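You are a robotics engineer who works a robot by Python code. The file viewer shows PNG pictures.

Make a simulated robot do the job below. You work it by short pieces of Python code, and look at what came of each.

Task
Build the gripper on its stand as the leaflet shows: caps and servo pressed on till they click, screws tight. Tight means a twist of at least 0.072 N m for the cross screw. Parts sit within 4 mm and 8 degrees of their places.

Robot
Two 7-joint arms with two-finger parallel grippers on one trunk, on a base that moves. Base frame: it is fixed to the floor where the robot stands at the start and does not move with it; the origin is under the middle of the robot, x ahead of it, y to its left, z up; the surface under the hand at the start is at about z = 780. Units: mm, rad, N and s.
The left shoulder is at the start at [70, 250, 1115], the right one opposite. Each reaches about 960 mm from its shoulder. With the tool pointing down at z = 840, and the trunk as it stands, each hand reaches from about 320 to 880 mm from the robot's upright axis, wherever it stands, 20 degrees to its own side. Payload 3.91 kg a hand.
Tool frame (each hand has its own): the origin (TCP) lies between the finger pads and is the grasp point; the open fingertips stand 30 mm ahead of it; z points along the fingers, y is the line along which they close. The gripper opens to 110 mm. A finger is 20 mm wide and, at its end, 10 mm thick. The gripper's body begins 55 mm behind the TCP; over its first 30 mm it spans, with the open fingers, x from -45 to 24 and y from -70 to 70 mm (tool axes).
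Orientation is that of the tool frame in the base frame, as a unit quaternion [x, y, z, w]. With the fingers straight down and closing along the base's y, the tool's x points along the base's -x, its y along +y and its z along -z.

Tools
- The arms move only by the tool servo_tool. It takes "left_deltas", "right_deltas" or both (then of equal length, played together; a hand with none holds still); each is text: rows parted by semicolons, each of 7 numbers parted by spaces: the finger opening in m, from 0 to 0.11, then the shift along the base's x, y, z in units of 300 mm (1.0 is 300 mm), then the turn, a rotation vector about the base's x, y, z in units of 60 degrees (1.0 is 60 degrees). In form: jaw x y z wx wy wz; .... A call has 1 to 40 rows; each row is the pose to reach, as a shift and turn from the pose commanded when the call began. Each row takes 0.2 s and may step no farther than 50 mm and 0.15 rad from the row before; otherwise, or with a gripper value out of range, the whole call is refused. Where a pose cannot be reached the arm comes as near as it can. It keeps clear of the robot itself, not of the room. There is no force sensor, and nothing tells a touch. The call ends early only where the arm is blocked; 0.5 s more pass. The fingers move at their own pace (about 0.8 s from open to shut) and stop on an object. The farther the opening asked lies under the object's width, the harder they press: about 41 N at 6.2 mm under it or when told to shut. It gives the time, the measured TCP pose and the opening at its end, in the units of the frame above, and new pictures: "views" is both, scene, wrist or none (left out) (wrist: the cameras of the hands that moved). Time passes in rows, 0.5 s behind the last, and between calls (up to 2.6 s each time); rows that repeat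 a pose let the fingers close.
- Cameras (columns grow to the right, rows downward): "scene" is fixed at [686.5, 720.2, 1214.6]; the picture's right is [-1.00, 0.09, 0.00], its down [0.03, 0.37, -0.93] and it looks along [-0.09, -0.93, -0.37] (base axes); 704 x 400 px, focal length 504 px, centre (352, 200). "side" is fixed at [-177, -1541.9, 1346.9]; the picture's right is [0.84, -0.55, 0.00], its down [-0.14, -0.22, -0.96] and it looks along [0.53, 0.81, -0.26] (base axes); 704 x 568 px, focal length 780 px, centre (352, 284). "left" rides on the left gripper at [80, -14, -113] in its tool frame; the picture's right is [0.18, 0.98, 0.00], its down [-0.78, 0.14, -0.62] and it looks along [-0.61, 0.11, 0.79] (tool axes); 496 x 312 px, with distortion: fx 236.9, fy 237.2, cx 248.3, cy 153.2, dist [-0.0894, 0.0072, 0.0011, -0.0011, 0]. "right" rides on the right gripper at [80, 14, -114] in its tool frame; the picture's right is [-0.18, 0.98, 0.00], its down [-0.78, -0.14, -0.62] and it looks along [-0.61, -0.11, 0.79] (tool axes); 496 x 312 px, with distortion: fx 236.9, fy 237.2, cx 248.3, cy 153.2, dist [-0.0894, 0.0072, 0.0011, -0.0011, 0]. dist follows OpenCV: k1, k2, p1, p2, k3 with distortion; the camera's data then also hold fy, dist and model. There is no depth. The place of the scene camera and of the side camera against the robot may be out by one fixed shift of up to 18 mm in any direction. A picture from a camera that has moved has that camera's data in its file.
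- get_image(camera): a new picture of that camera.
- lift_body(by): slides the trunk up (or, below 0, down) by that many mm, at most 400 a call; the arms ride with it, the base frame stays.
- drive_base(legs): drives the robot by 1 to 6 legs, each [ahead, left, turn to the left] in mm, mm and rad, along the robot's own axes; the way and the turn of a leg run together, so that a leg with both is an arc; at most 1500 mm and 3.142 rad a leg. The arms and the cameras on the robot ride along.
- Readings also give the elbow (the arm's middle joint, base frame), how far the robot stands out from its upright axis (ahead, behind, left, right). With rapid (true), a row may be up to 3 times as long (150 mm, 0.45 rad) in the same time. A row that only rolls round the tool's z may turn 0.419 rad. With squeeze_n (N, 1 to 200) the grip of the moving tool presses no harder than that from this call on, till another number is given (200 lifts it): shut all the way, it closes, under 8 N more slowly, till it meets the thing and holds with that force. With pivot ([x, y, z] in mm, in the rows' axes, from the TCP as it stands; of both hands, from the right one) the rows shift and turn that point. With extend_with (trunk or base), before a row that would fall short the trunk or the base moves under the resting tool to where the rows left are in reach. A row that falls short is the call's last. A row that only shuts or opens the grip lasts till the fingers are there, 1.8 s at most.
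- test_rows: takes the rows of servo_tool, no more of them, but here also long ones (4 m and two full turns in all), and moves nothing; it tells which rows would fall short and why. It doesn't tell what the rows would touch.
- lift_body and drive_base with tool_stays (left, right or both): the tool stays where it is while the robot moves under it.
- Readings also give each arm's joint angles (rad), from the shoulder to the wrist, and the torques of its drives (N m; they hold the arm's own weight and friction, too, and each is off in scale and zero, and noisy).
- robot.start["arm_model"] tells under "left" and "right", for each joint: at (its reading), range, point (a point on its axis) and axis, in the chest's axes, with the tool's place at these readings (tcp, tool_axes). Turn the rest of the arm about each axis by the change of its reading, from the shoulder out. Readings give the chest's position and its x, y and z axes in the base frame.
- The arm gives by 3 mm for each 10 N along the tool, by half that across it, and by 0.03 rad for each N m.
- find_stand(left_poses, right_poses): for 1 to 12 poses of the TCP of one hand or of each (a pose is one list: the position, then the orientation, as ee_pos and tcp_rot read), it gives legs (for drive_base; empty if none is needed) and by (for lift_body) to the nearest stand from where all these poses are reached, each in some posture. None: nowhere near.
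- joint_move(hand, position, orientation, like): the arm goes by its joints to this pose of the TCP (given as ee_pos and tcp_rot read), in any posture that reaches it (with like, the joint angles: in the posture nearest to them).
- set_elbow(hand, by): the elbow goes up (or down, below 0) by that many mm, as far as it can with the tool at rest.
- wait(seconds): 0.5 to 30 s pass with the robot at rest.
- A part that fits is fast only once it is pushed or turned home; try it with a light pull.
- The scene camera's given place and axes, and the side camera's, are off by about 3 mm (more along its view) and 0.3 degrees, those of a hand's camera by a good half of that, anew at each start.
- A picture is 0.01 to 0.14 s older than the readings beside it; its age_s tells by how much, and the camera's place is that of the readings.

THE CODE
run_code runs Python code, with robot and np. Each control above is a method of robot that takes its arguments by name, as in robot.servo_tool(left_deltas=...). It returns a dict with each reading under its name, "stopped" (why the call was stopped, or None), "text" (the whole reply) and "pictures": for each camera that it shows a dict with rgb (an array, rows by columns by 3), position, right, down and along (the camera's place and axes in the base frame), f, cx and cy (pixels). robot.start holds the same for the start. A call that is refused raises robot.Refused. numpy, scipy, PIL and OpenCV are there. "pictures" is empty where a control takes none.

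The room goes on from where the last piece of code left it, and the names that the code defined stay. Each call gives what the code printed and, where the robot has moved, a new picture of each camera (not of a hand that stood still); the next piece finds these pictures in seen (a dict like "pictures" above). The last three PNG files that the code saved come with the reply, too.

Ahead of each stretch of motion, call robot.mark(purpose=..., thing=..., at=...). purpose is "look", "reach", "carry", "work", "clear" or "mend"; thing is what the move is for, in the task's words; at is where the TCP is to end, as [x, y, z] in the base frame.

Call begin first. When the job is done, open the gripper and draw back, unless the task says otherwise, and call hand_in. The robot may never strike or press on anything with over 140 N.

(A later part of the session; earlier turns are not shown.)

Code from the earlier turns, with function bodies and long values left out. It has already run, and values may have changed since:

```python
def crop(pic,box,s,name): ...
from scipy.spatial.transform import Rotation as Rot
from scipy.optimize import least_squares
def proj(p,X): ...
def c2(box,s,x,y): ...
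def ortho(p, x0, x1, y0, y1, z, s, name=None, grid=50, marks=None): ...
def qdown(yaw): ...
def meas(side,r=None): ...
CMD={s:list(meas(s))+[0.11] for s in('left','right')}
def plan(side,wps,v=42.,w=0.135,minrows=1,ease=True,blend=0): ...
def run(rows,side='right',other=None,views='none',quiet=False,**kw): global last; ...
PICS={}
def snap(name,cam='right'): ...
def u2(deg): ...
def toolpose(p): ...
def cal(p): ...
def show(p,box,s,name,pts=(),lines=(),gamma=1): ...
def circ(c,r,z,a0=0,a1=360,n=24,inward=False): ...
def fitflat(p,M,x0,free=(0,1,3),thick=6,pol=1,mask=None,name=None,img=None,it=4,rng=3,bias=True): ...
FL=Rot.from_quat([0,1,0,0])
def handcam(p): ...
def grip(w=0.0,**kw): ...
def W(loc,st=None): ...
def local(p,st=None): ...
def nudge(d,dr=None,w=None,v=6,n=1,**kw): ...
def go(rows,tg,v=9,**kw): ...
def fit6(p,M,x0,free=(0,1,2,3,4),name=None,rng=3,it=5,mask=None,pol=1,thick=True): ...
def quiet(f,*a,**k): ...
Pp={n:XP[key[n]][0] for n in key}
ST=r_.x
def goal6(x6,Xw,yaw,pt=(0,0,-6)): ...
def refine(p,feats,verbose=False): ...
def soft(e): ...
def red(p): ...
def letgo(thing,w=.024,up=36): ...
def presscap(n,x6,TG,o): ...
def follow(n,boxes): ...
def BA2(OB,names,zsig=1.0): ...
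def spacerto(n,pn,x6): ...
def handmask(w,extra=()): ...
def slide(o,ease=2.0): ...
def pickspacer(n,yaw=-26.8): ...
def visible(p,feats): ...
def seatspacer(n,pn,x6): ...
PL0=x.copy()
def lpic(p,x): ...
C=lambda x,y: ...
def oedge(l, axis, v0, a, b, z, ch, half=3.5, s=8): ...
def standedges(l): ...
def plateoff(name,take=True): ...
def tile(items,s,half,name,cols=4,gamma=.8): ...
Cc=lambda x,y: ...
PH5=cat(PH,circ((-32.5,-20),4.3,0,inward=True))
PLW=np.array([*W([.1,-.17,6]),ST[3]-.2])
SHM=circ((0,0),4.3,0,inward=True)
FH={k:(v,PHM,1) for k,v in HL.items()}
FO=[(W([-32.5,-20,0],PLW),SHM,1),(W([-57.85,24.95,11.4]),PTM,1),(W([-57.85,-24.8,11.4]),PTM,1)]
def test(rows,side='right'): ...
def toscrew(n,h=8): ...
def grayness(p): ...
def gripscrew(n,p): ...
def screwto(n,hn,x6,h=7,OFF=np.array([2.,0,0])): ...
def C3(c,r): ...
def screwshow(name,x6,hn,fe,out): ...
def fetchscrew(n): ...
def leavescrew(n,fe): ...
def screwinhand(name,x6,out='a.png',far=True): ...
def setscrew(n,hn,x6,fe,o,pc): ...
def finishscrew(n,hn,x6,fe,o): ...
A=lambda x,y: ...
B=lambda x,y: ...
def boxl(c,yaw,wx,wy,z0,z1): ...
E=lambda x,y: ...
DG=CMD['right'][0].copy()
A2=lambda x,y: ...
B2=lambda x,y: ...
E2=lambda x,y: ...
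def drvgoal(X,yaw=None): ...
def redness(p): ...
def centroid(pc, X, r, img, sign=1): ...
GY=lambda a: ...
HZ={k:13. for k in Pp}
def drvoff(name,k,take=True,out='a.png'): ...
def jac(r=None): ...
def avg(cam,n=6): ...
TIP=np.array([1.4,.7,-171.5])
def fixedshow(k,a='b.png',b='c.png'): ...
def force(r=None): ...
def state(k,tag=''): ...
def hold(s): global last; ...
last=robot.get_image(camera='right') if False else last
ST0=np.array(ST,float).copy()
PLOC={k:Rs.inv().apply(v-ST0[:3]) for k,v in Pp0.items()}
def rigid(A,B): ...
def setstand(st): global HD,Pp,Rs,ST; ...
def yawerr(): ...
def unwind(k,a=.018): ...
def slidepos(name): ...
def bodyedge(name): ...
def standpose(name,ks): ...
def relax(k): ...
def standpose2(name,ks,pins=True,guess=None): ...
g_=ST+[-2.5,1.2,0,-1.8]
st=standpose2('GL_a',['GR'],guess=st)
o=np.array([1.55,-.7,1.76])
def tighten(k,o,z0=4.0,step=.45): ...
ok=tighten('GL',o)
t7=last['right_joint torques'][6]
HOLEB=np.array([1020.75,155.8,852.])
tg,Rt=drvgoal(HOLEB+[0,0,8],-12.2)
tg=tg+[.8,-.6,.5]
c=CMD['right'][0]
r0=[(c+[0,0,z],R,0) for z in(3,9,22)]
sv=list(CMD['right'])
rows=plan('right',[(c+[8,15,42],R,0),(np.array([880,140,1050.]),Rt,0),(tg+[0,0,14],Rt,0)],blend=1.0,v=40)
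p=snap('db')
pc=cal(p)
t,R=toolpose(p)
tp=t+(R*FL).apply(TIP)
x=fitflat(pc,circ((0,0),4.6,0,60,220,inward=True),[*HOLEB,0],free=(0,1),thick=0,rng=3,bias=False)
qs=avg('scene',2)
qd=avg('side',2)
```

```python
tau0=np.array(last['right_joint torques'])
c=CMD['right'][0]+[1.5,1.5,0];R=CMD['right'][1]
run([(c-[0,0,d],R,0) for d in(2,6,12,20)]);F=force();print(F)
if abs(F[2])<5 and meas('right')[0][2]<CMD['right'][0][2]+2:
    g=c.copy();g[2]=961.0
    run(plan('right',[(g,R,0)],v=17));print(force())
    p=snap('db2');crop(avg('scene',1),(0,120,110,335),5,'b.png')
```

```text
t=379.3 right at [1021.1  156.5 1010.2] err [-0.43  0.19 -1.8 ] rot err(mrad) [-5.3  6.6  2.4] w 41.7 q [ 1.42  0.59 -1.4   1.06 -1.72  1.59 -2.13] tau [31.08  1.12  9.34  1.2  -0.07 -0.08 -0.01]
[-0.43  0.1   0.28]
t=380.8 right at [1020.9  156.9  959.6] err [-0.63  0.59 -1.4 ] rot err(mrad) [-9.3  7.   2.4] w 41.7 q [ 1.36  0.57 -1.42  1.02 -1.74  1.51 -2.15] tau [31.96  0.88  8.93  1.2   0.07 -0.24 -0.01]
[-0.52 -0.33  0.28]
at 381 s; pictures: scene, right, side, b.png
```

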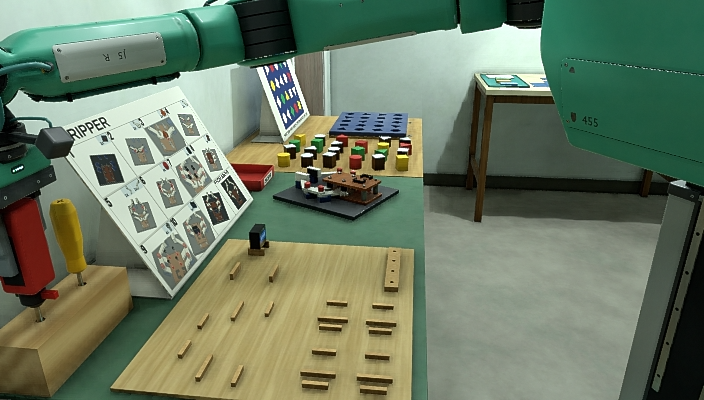

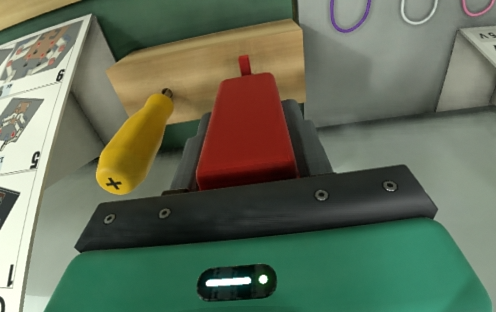

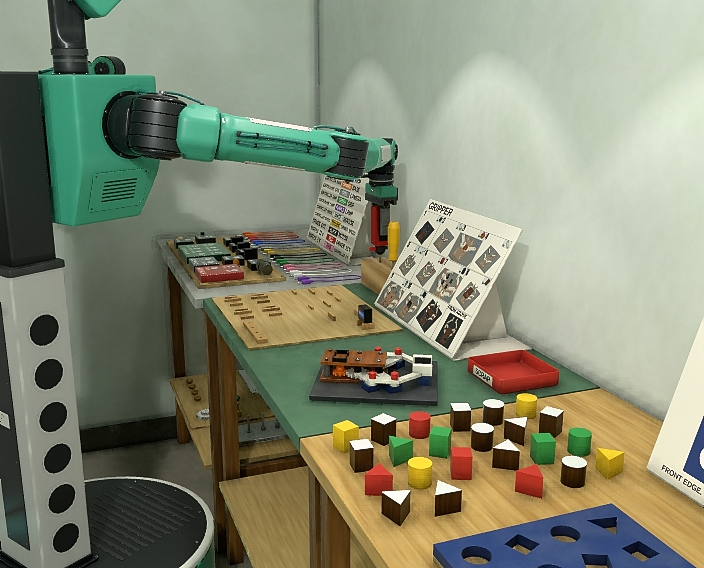

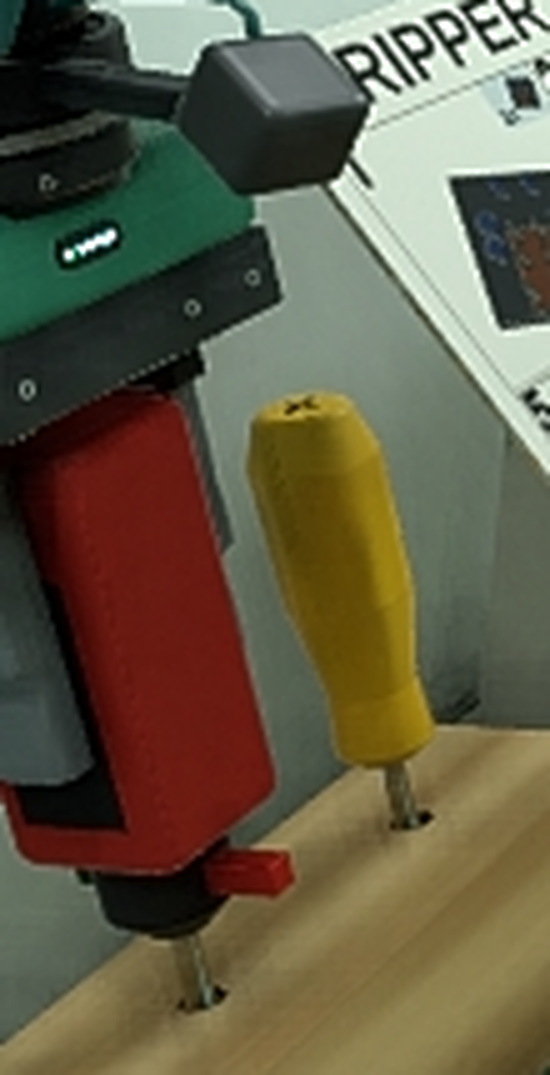

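```python
c=CMD['right'][0]
robot.mark(purpose='clear',thing='power screwdriver',at=(c+[0,0,92]).tolist())
grip(.06,quiet=True);run(plan('right',[(c+[0,0,92],None,.06)],v=32),quiet=True)
p=snap('df');crop(p,(150,20,350,180),5,'a.png')
def boxpts(x,dims):
    R=Rot.from_euler('z',x[3],degrees=True);return {(sx,sy,sz):R.apply([sx*dims[0]/2,sy*dims[1]/2,-dims[2]*(sz==0)])+x[:3] for sx in(1,-1) for sy in(1,-1) for sz in(0,1)}
A=lambda x,y:c2((45,150),12,x,y);B=lambda x,y:c2((0,95),10,x,y);C=lambda x,y:c2((0,100),7,x,y)
pa,pb,pc_=cal(PICS['f2h']),cal(PICS['sp4d']),cal(PICS['f2d'])
OBS=[(pa,(-1,1,0),A(707,268)),(pb,(-1,1,0),B(243,300)),(pc_,(-1,1,0),C(587,708)),(pa,(1,1,0),A(813,411)),(pb,(1,1,0),B(447,487)),(pc_,(1,1,0),C(653,781)),(pa,(1,1,1),A(622,668)),(pb,(1,1,1),B(140,785)),(pc_,(1,1,1),C(527,992)),
(pa,(-1,1,1),A(522,545)),(pc_,(-1,1,1),C(452,915)),(pa,(-1,-1,1),A(142,585)),(pc_,(-1,-1,1),C(213,935)),(pa,(1,-1,1),A(282,727)),(pa,(-1,-1,0),A(355,315)),(pc_,(-1,-1,0),C(358,735))]
r=least_squares(lambda v:np.concatenate([proj(p_,boxpts(v[:4],v[4:])[k])[0]-uv for p_,k,uv in OBS]),[779,-128,836,-12,20,40,36]);print(r.x,np.abs(r.fun).max())
SVx,SVd=r.x[:4],r.x[4:]
def wire(x,d):
    P=boxpts(x,d);return [(np.array([P[a],P[b]]),(0,255,0)) for a in P for b in P if sum(u!=v for u,v in zip(a,b))==1 and a<b]
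show(cal(PICS['tpd']),(85,115,175,205),10,'b.png',lines=wire(SVx,SVd),gamma=.6);show(cal(PICS['drv']),(325,110,405,180),11,'c.png',lines=wire(SVx,SVd),gamma=.6)
```

```text
[ 780.34 -131.24  833.02  -12.14   17.59   37.93   32.8 ] 1.9564684512811965
at 383 s; pictures: scene, right, side, a.png, b.png, c.png
```

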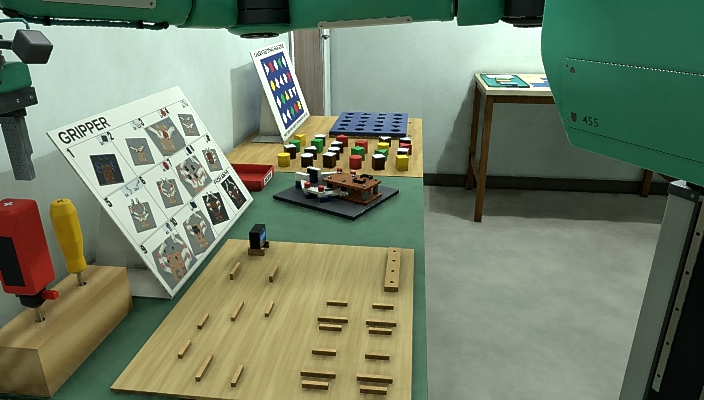

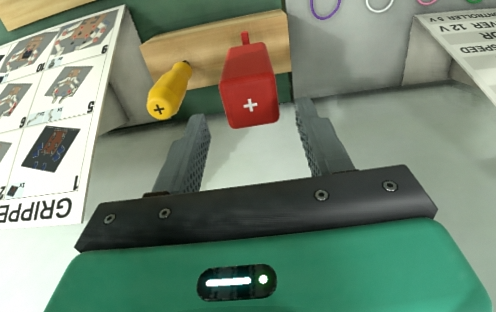

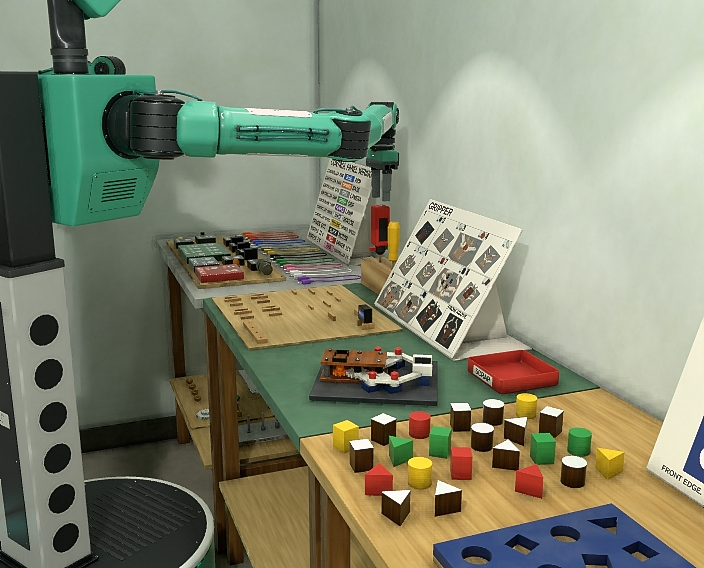

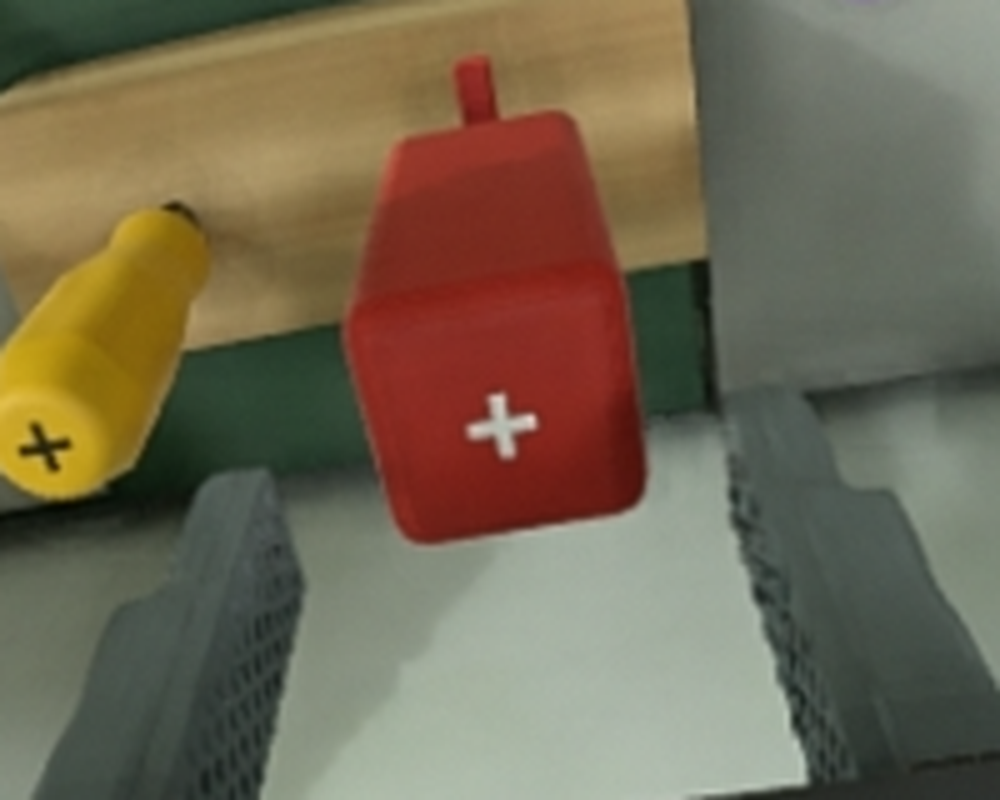

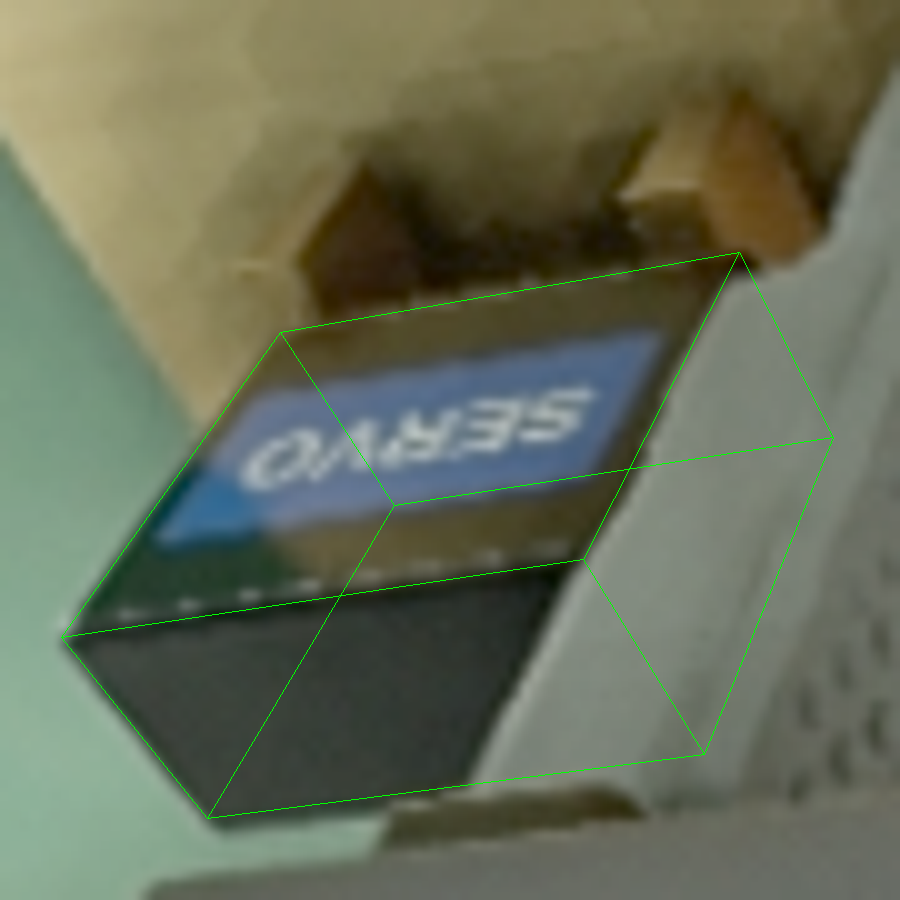

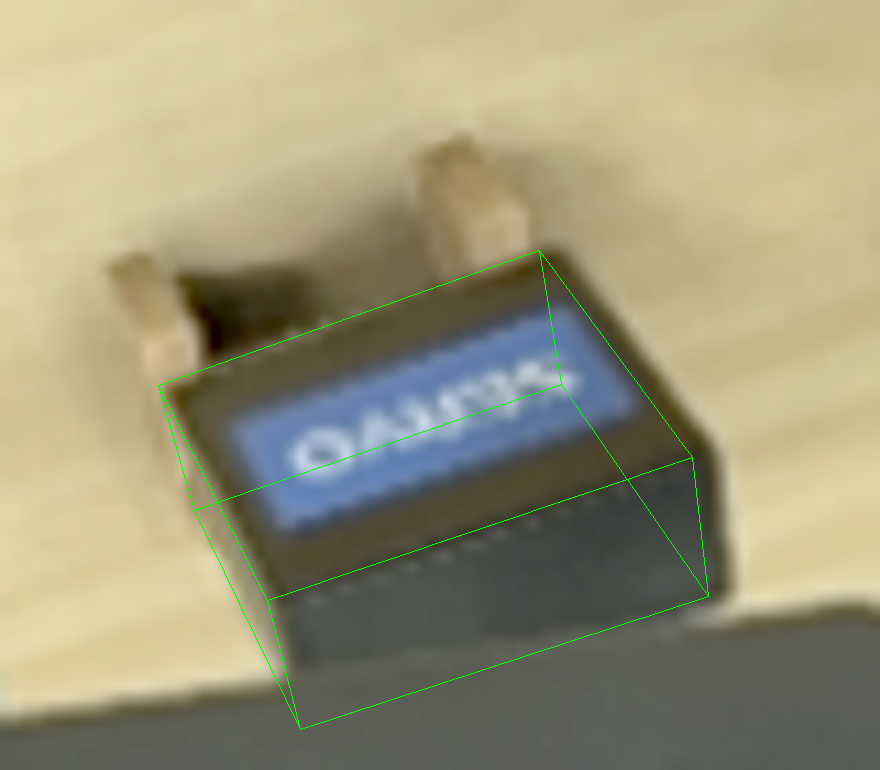

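```python
pd2,pt2=cal(PICS['drv']),cal(PICS['tpd']);D_=lambda x,y:c2((325,110),11,x,y);T_=lambda x,y:c2((85,115),10,x,y)
OB2=OBS+[(pd2,(-1,-1,0),D_(160,390)),(pd2,(-1,1,0),D_(562,245)),(pd2,(-1,1,1),D_(718,452)),(pd2,(1,1,1),D_(735,595)),(pd2,(-1,-1,1),D_(280,608)),(pt2,(-1,-1,1),T_(57,632)),(pt2,(1,-1,1),T_(220,832)),(pt2,(-1,-1,0),T_(278,330))]
r=least_squares(lambda v:np.concatenate([proj(p_,boxpts(v[:4],v[4:])[k])[0]-uv for p_,k,uv in OB2]),[779,-128,836,-12,20,40,36]);print(r.x,np.abs(r.fun).max())
SVx,SVd=r.x[:4],r.x[4:]
show(avg('scene',3),(240,215,280,265),16,'a.png',lines=wire(SVx,SVd),gamma=.6);show(avg('side',3),(350,298,385,335),20,'b.png',lines=wire(SVx,SVd),gamma=.6)
crop(PICS['lfB'],(262,10,372,130),9,'c.png')
```

```text
[ 780.16 -130.15  833.78  -11.82   17.92   38.41   32.71] 2.4880688408456564
at 383 s; pictures: a.png, b.png, c.png
```

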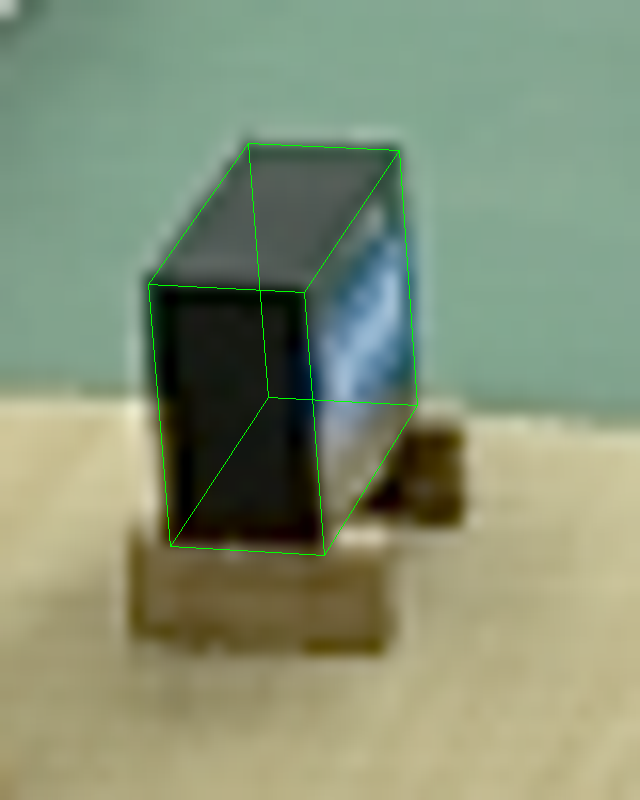

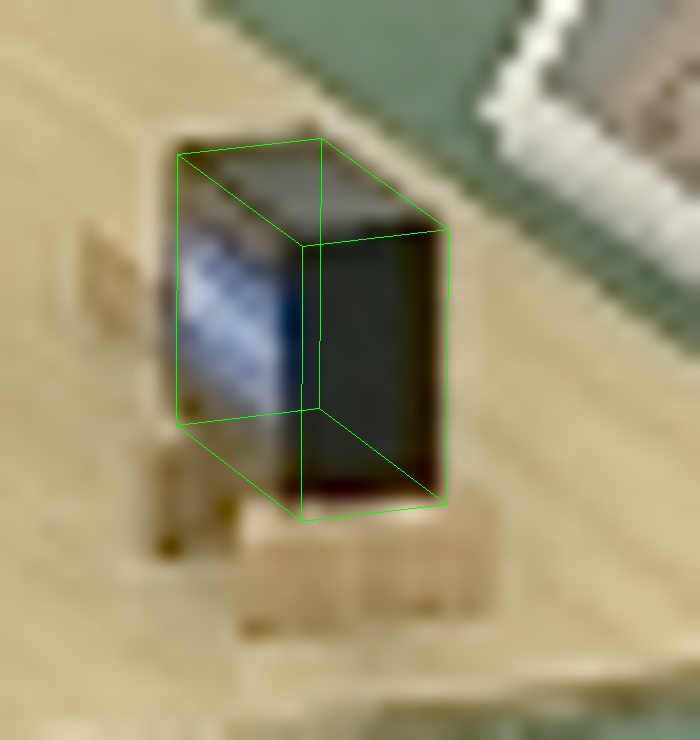

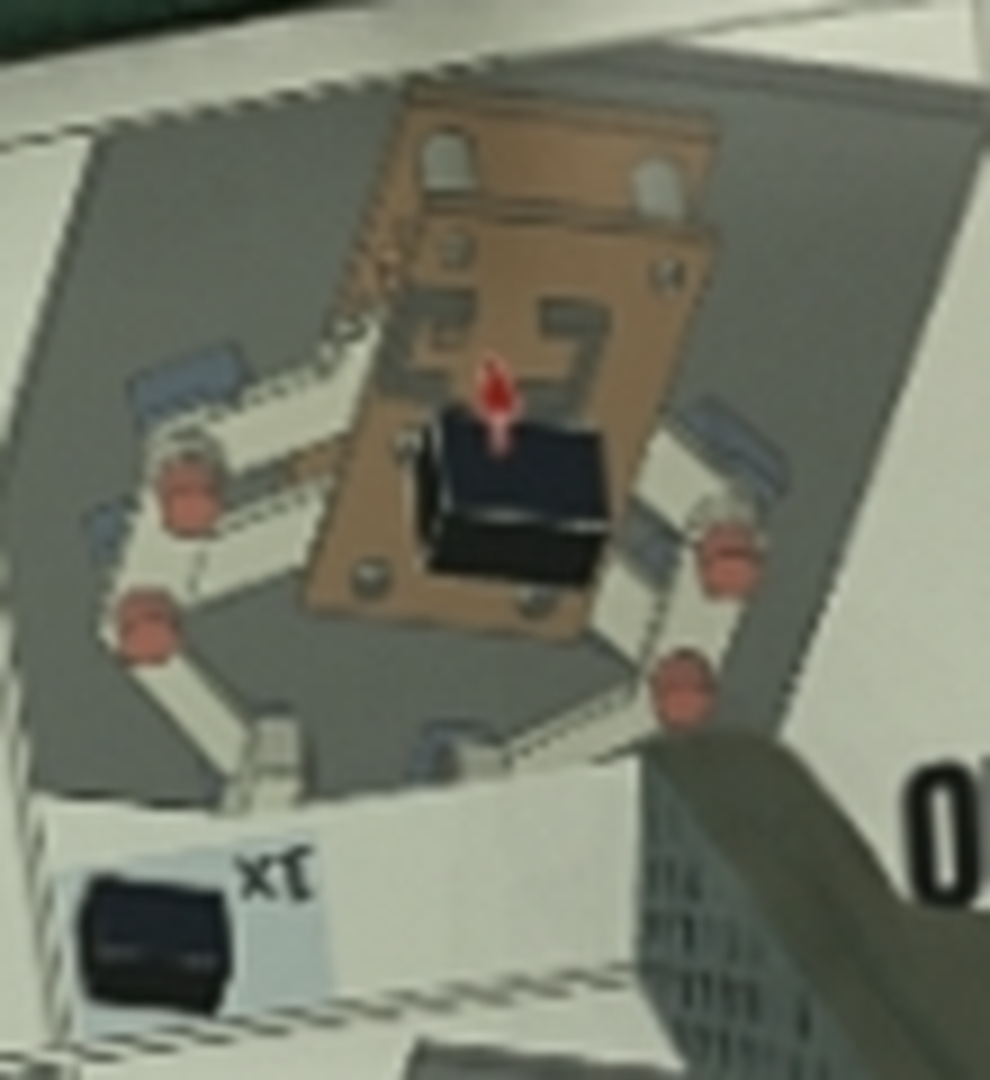

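```python
SVx=np.array([779.8,-129.8,835.,-12.2])
g=np.array([*SVx[:2],847.5])-.6*u2(78)+[.3,-.8,0];Rt=qdown(-12.4)
robot.mark(purpose='reach',thing='servo',at=g.tolist())
rows=plan('right',[(np.array([905,120,1045.]),Rt,.056),(g+[8,18,70],Rt,.056),(g+[0,0,30],Rt,.056)],blend=.9)
test(rows+[(g,Rt,.056)])
go(rows,g,v=12)
p=snap('svd');t,R=toolpose(p);print(t)
xh=np.array([*(R*FL).inv().apply(SVx[:3]-t),0.]);print(xh)
show(handcam(p),(190,80,310,170),10,'a.png',lines=wire(xh,(20,40,34)),gamma=.6)
```

```text
every row is in reach
t=386.5 right at [ 780.6 -131.2  846.5] err [ 0.62 -0.01 -1.  ] rot err(mrad) [-3.5  4.4 -0. ] w 56.1 q [ 0.98  1.44 -1.5   1.89 -1.83  1.11 -2.07] tau [10.5  11.33  7.88  0.92 -0.1  -0.06  0.01]
[ 781.02 -131.51  846.67]
[ -1.52   1.44 -11.67   0.  ]
at 386 s; pictures: scene, right, side, a.png
```

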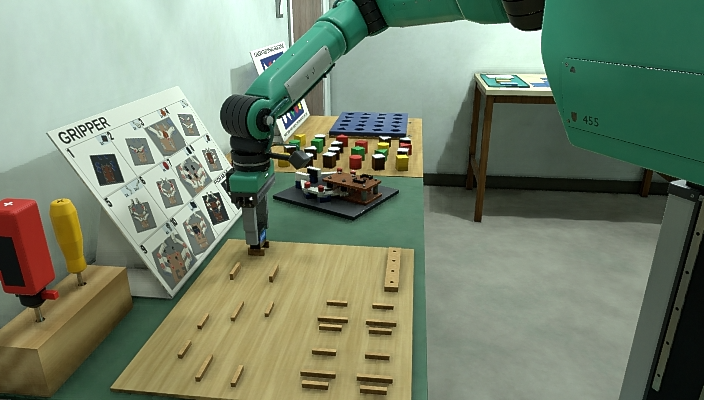

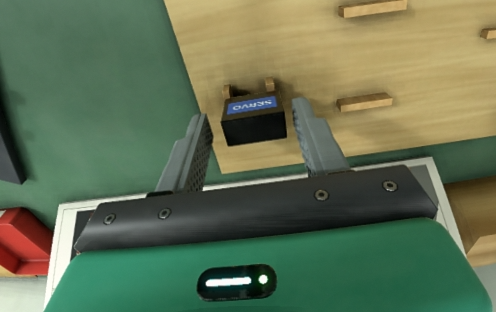

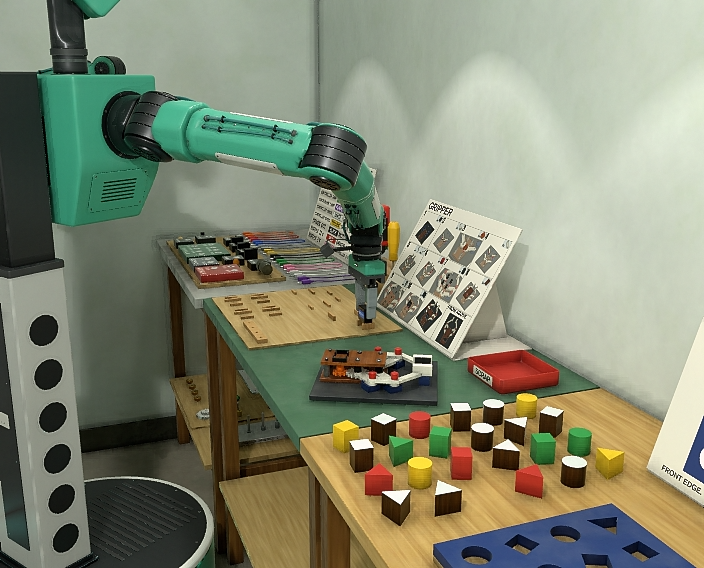

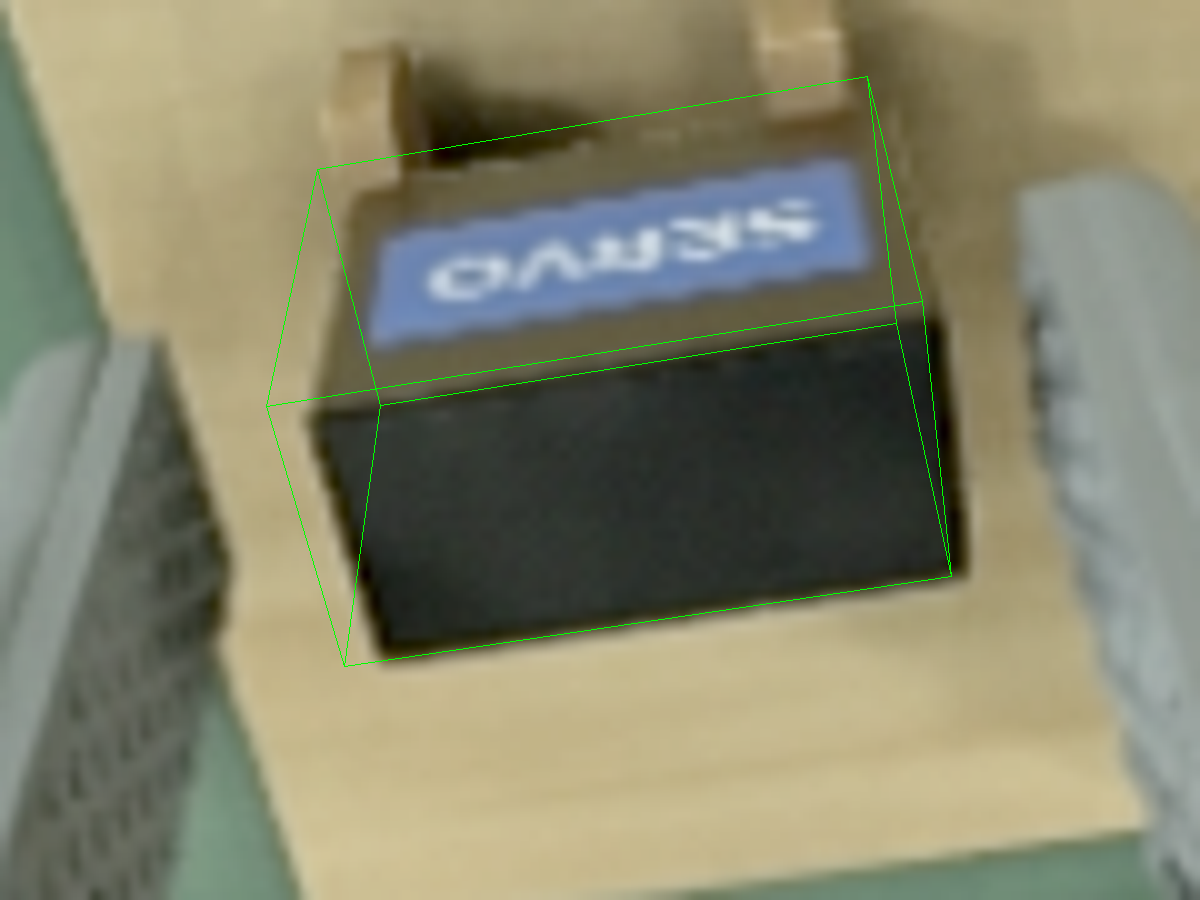

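```python
ps_=cal(p);S_=lambda x,y:c2((190,80),10,x,y)
OB3=[(ps_,(-1,-1,1),S_(305,412)),(ps_,(1,-1,1),S_(380,668)),(ps_,(1,1,1),S_(972,578)),(ps_,(-1,1,1),S_(945,312)),(ps_,(-1,-1,0),S_(350,195)),(ps_,(-1,1,0),S_(885,108))]
r=least_squares(lambda v:np.concatenate([(proj(p_,boxpts(v[:4],v[4:])[k])[0]-uv)*(3 if p_ is ps_ else 1) for p_,k,uv in OB2+OB3]),[779,-128,836,-12,20,40,36]);print(r.x,np.abs(r.fun[-12:]).max()/3)
SVx,SVd=r.x[:4],r.x[4:]
xh=(R*FL).inv().apply(SVx[:3]-t);print(xh,SVx[3]-(R*FL).as_euler('ZYX',degrees=True)[0])
e=(R*FL).apply([xh[0],xh[1]-.5,0])
nudge(soft(e),w=.046);p=snap('sve')
grip(0.0,squeeze_n=200);p=snap('svc');t,R=toolpose(p)
xh=np.array([*(R*FL).inv().apply(SVx[:3]-t),0.]);print(xh,t)
show(handcam(p),(190,80,310,170),10,'a.png',lines=wire(xh,SVd),gamma=.6)
```

```text
[ 780.58 -128.42  835.    -12.15   18.81   38.82   32.08] 0.8827368469445815
[ -1.06   2.96 -11.67] 0.2587405337265327
t=387.2 right at [ 779.6 -130.1  846.5] err [ 0.05 -1.15 -1.  ] rot err(mrad) [-1.6  4.2 -0. ] w 46.2 q [ 0.98  1.44 -1.5   1.89 -1.83  1.11 -2.06] tau [10.39 11.57  8.1   1.51  0.06  0.   -0.05]
t=389.0 right at [ 779.1 -128.   847.6] err [-0.45  0.95  0.1 ] rot err(mrad) [-3.5  4.4 -0. ] w 38.9 q [ 0.98  1.43 -1.5   1.89 -1.83  1.11 -2.06] tau [11.29 10.81  8.33  1.39 -0.09  0.    0.01]
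[  0.49   0.52 -12.08   0.  ] [ 780.04 -128.8   847.09]
at 389 s; pictures: scene, right, side, a.png
```

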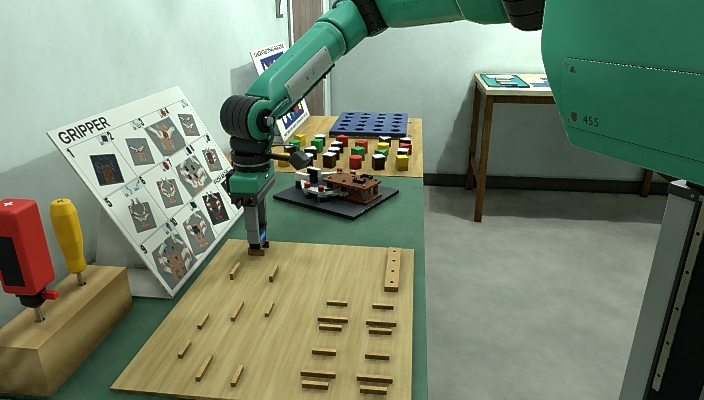

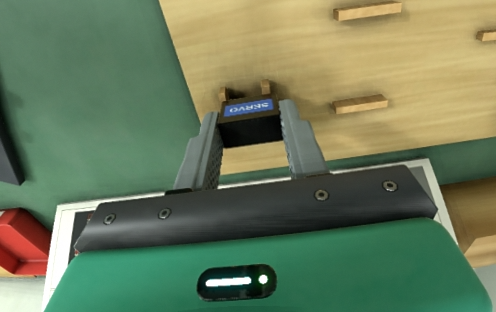

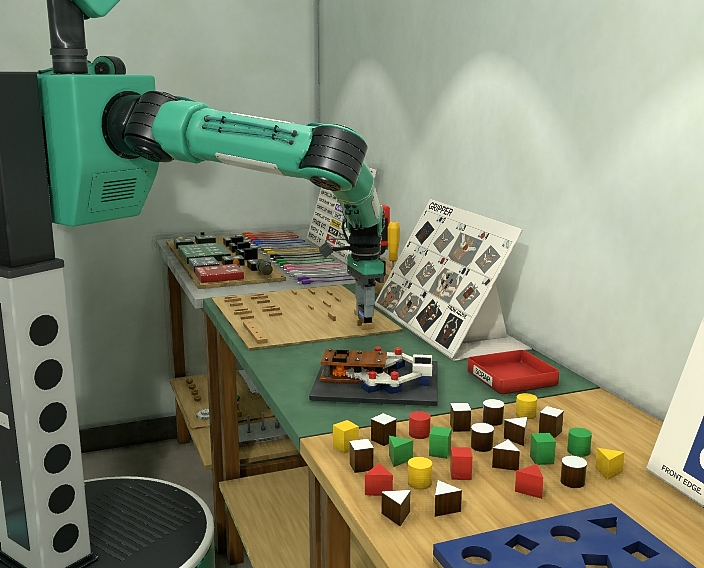

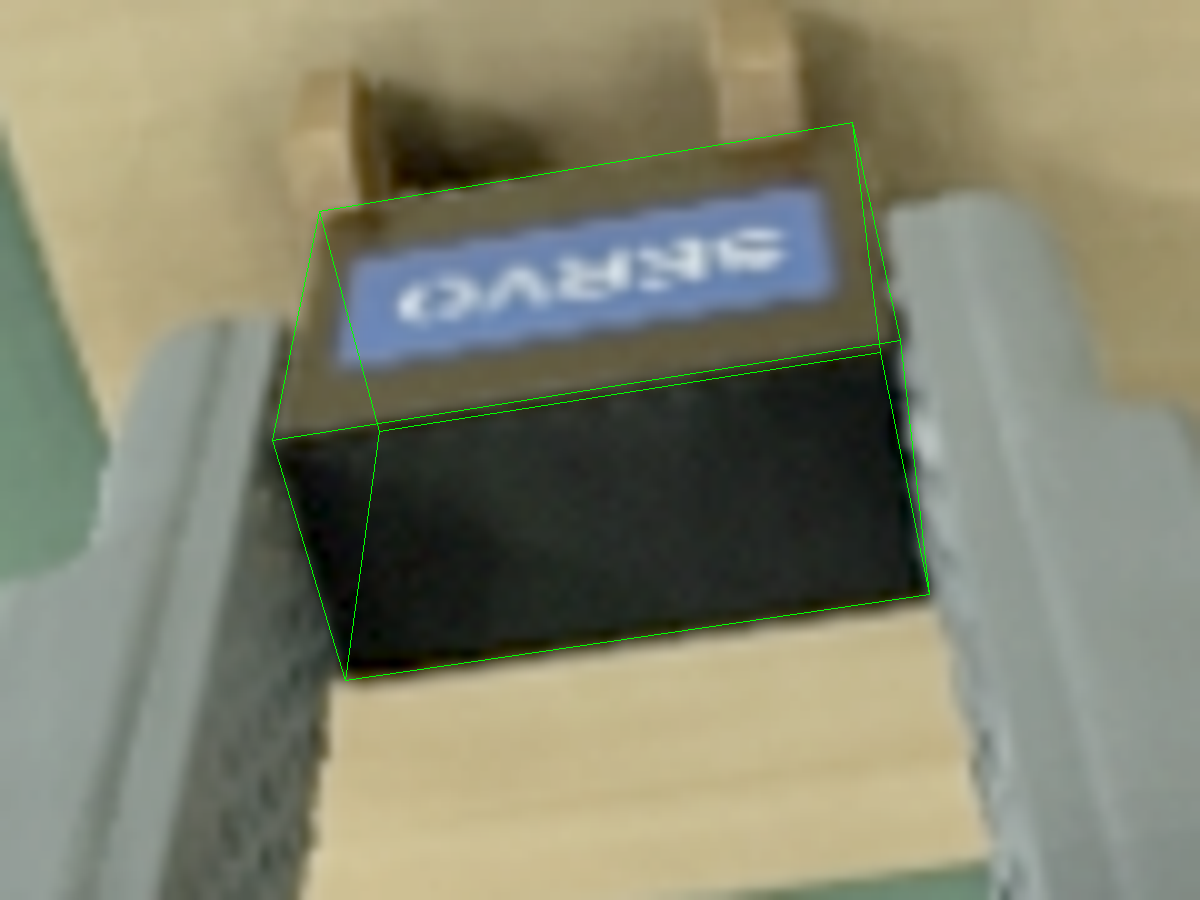

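```python
setstand([591.1,-387.05,827.05,-39.05]);x6=np.array([.6,.5,-12.1,0,0,0]);PB=(0,0,-32.2)
TG=W([-32.4,-10.1,6]);tg,Rt=goal6(x6,TG+[0,0,19],ST[3],pt=PB);tg=tg+[.2,-.8,.5]
robot.mark(purpose='carry',thing='servo',at=(tg-[0,0,19]).tolist())
c=CMD['right'][0];d=tg-c;d[2]=0;d/=np.linalg.norm(d);a=c+45*d;a[2]=905;b=tg-55*d;b[2]=tg[2]+20
rows=plan('right',[(c+[0,0,30],None,0),(a,None,0),(b,Rt,0),(tg+[0,0,14],Rt,0)],blend=.55,v=38)
test(rows+[(tg-[0,0,30],Rt,0)])
go(rows,tg,v=7)
p=snap('svs');crop(p,(180,30,320,170),8,'a.png')
qd=avg('side',3);crop(qd,(320,310,380,385),14,'b.png');qs=avg('scene',3);crop(qs,(340,150,390,205),18,'c.png')
```

```text
every row is in reach
t=392.2 right at [ 560.3 -374.6  895.9] err [ 1.31  0.69 -0.95] rot err(mrad) [-2.4  5.1 -1.8] w 38.9 q [ 1.    2.16 -1.85  2.03 -1.61  0.76 -2.27] tau [-5.62 11.84  5.9  -0.63 -0.07 -0.1   0.03]
at 392 s; pictures: scene, right, side, a.png, b.png, c.png
```

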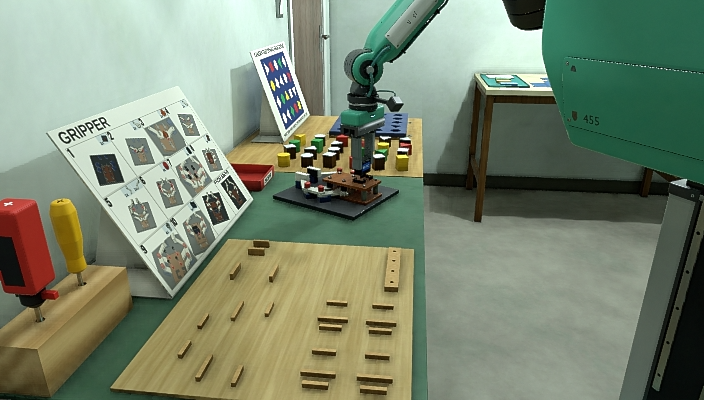

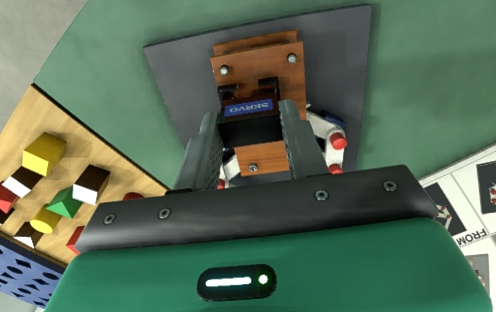

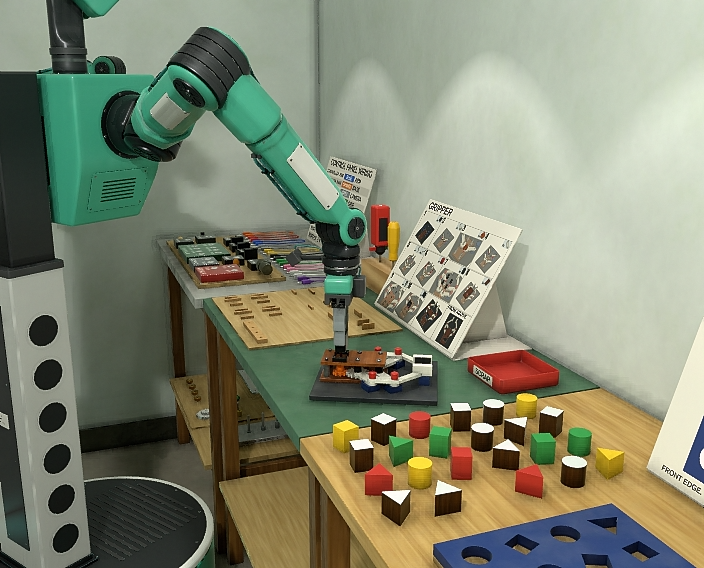

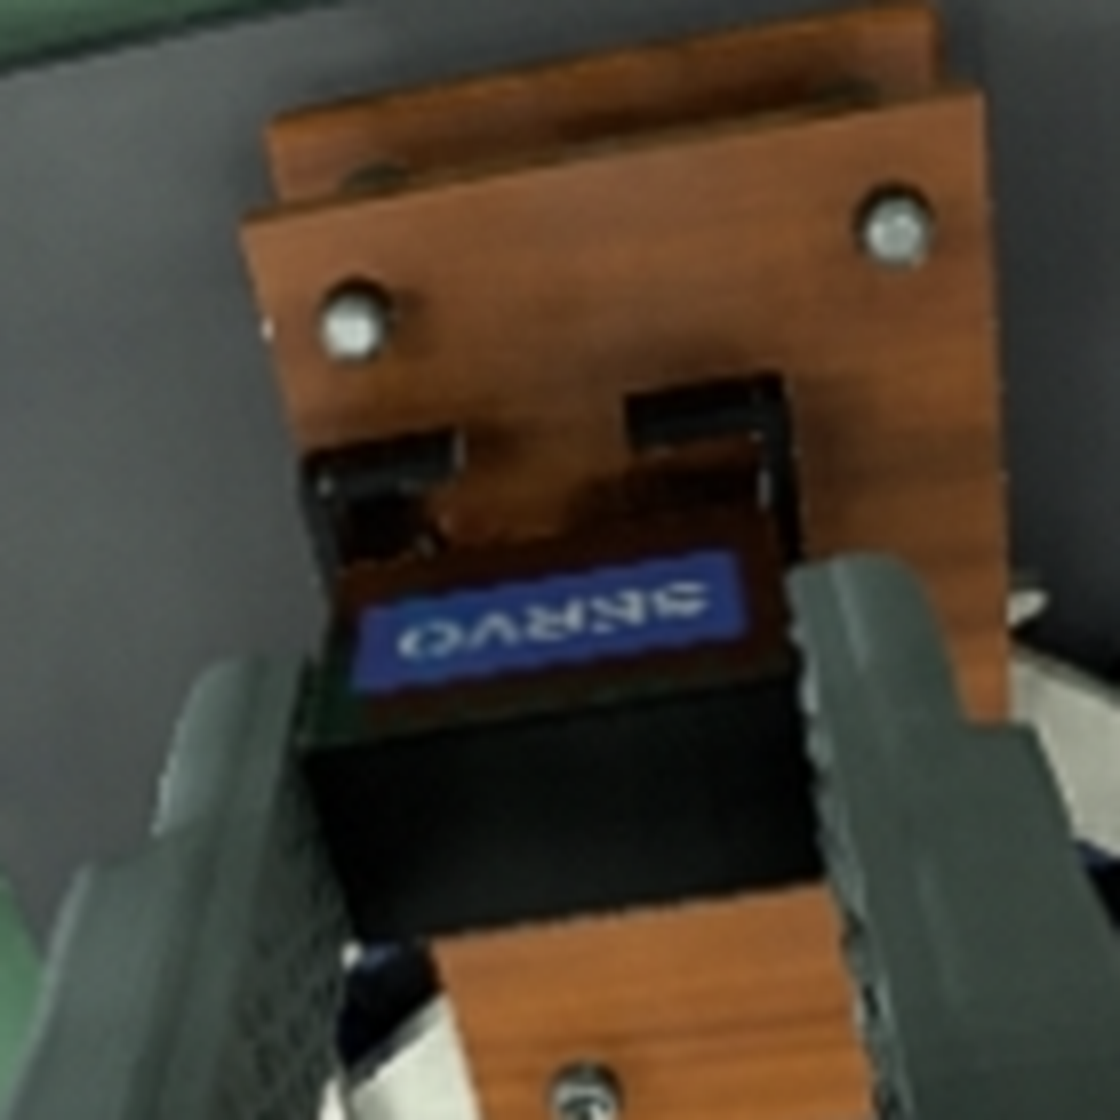

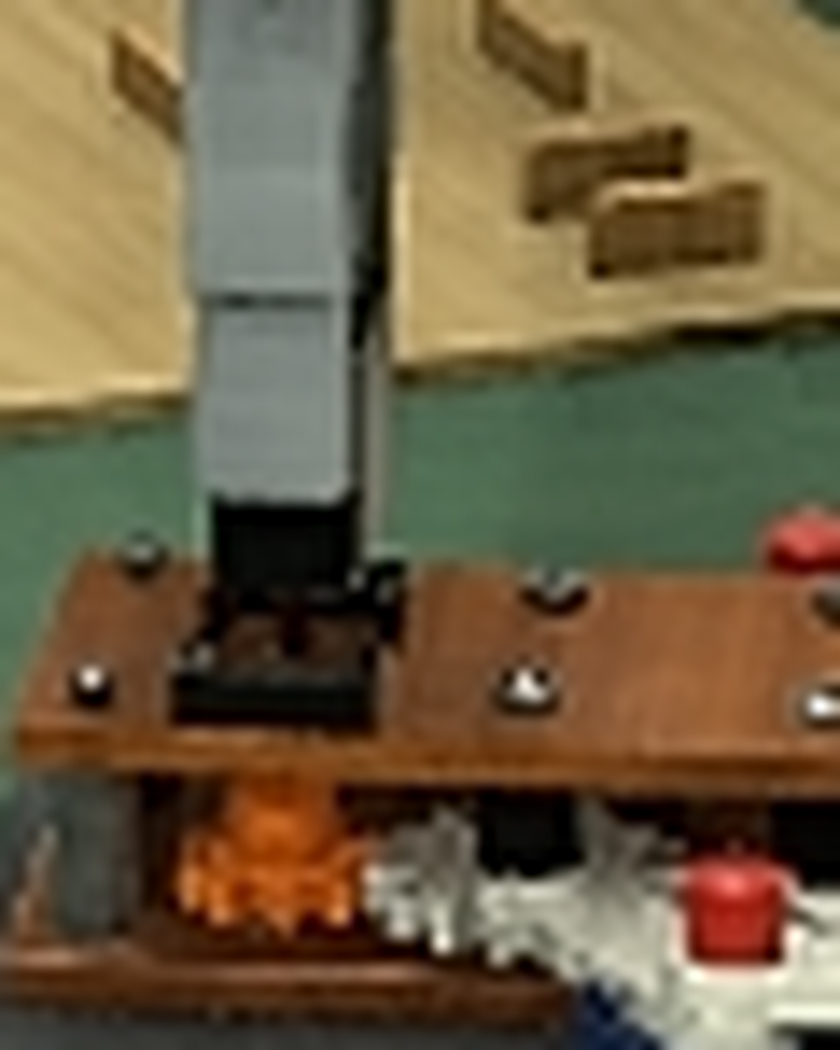

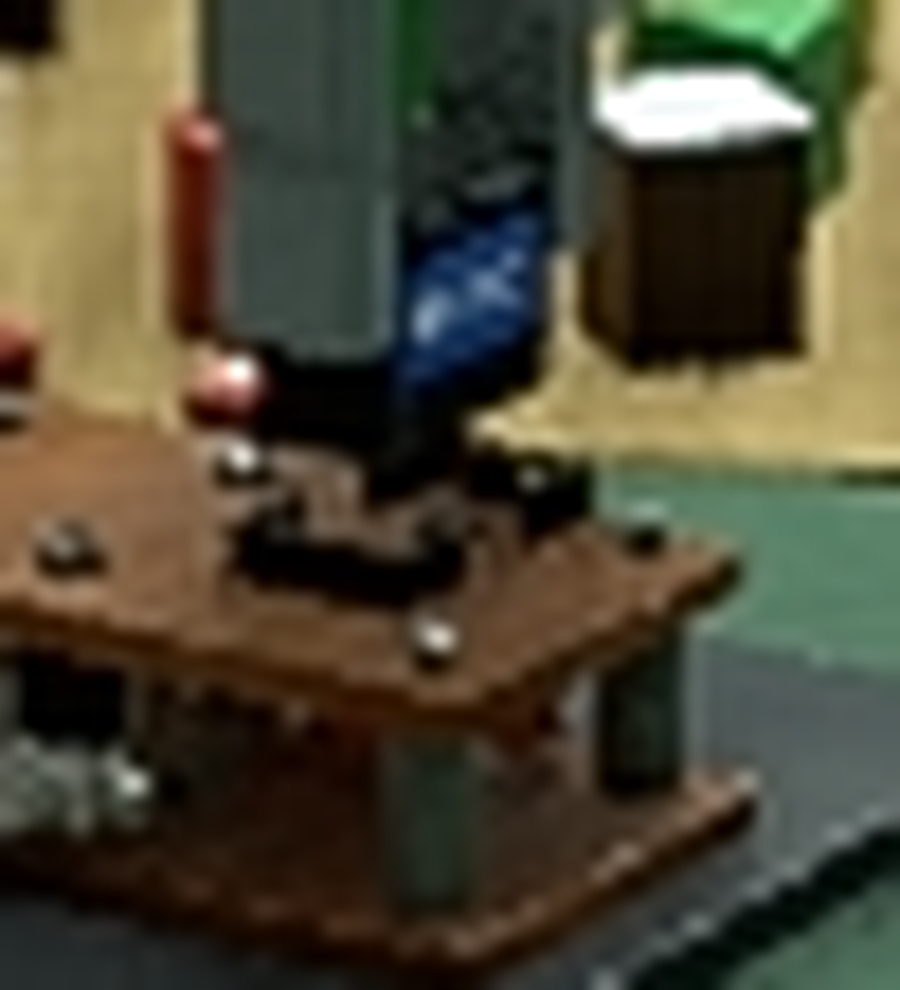

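```python
LUM=(1,.3,-.3)
def pledges(l,half=2.2):
    return np.array([oedge(l,1,34,-66,-50,6,(1,0,-1),half),oedge(l,1,-34,-66,-50,6,(1,0,-1),half),
      oedge(l,0,-45.7,2,11,6,LUM,half),oedge(l,0,-45.7,-30,-21,6,LUM,half),oedge(l,1,13.2,-44.5,-40.5,6,LUM,half)])
for n_ in('tp_f','tpd','tpc','sc1_f','sc2_f'):
    pc=cal(PICS[n_])
    if n_ in('tp_f','tpd','tpc'):
        x0=[*W([.1,-.17,6],ST0),ST0[3]-.2,0,0] if n_=='tp_f' else PL0
        x=quiet(fit6,pc,PH5,x0,free=(0,1,2,3),thick=False);l=lpic(pc,x+[0,0,-6,0,0,0])
    else:
        pc=refine(PICS[n_],[FO[0]]+([FH['GL']] if n_=='sc2_f' else []))[0];l=local(pc,PLW-[0,0,6,0])
    print(n_,l['position'].round(),pledges(l).round(2))
l=local(cal(p));print('now',l['position'].round(),pledges(l).round(2))
g_=dict(l);g_['rgb']=(255*(l['rgb']/255.)**.55).astype(np.uint8)
ortho(g_,-75,-20,-42,42,6,14,'a.png',grid=10)
t,R=toolpose(p);Rh=R*FL;xw=np.array([*(t+Rh.apply(x6[:3])),Rh.as_euler('ZYX',degrees=True)[0]])
L=wire(xw,SVd)+[(np.array([t+Rh.apply(x6[:3]+[0,s*10,z]) for z in(-32,-44)]),col) for s,col in((-1,(255,0,0)),(1,(0,255,255)))]
show(qs,(345,150,385,195),22,'b.png',lines=L,gamma=.5);show(qd,(325,335,360,370),24,'c.png',lines=L,gamma=.5)
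```

```text
tp_f [-86.  12. 183.] [ 34.07 -33.88 -45.76 -45.71  13.55]
tpd [-87.  14. 140.] [ 33.75 -33.78 -45.94 -45.96  13.53]
tpc [-86.  14. 140.] [ 33.54 -33.91 -45.83 -45.83  13.3 ]
sc1_f [-79.  34. 181.] [ 34.6  -33.99 -46.17 -46.    10.25]
sc2_f [-81.  -6. 180.] [   nan -33.82 -45.68 -45.72  14.08]
now [-112.    4.  183.] [ 33.96 -34.   -45.83 -45.88  13.62]
at 392 s; pictures: a.png, b.png, c.png
```

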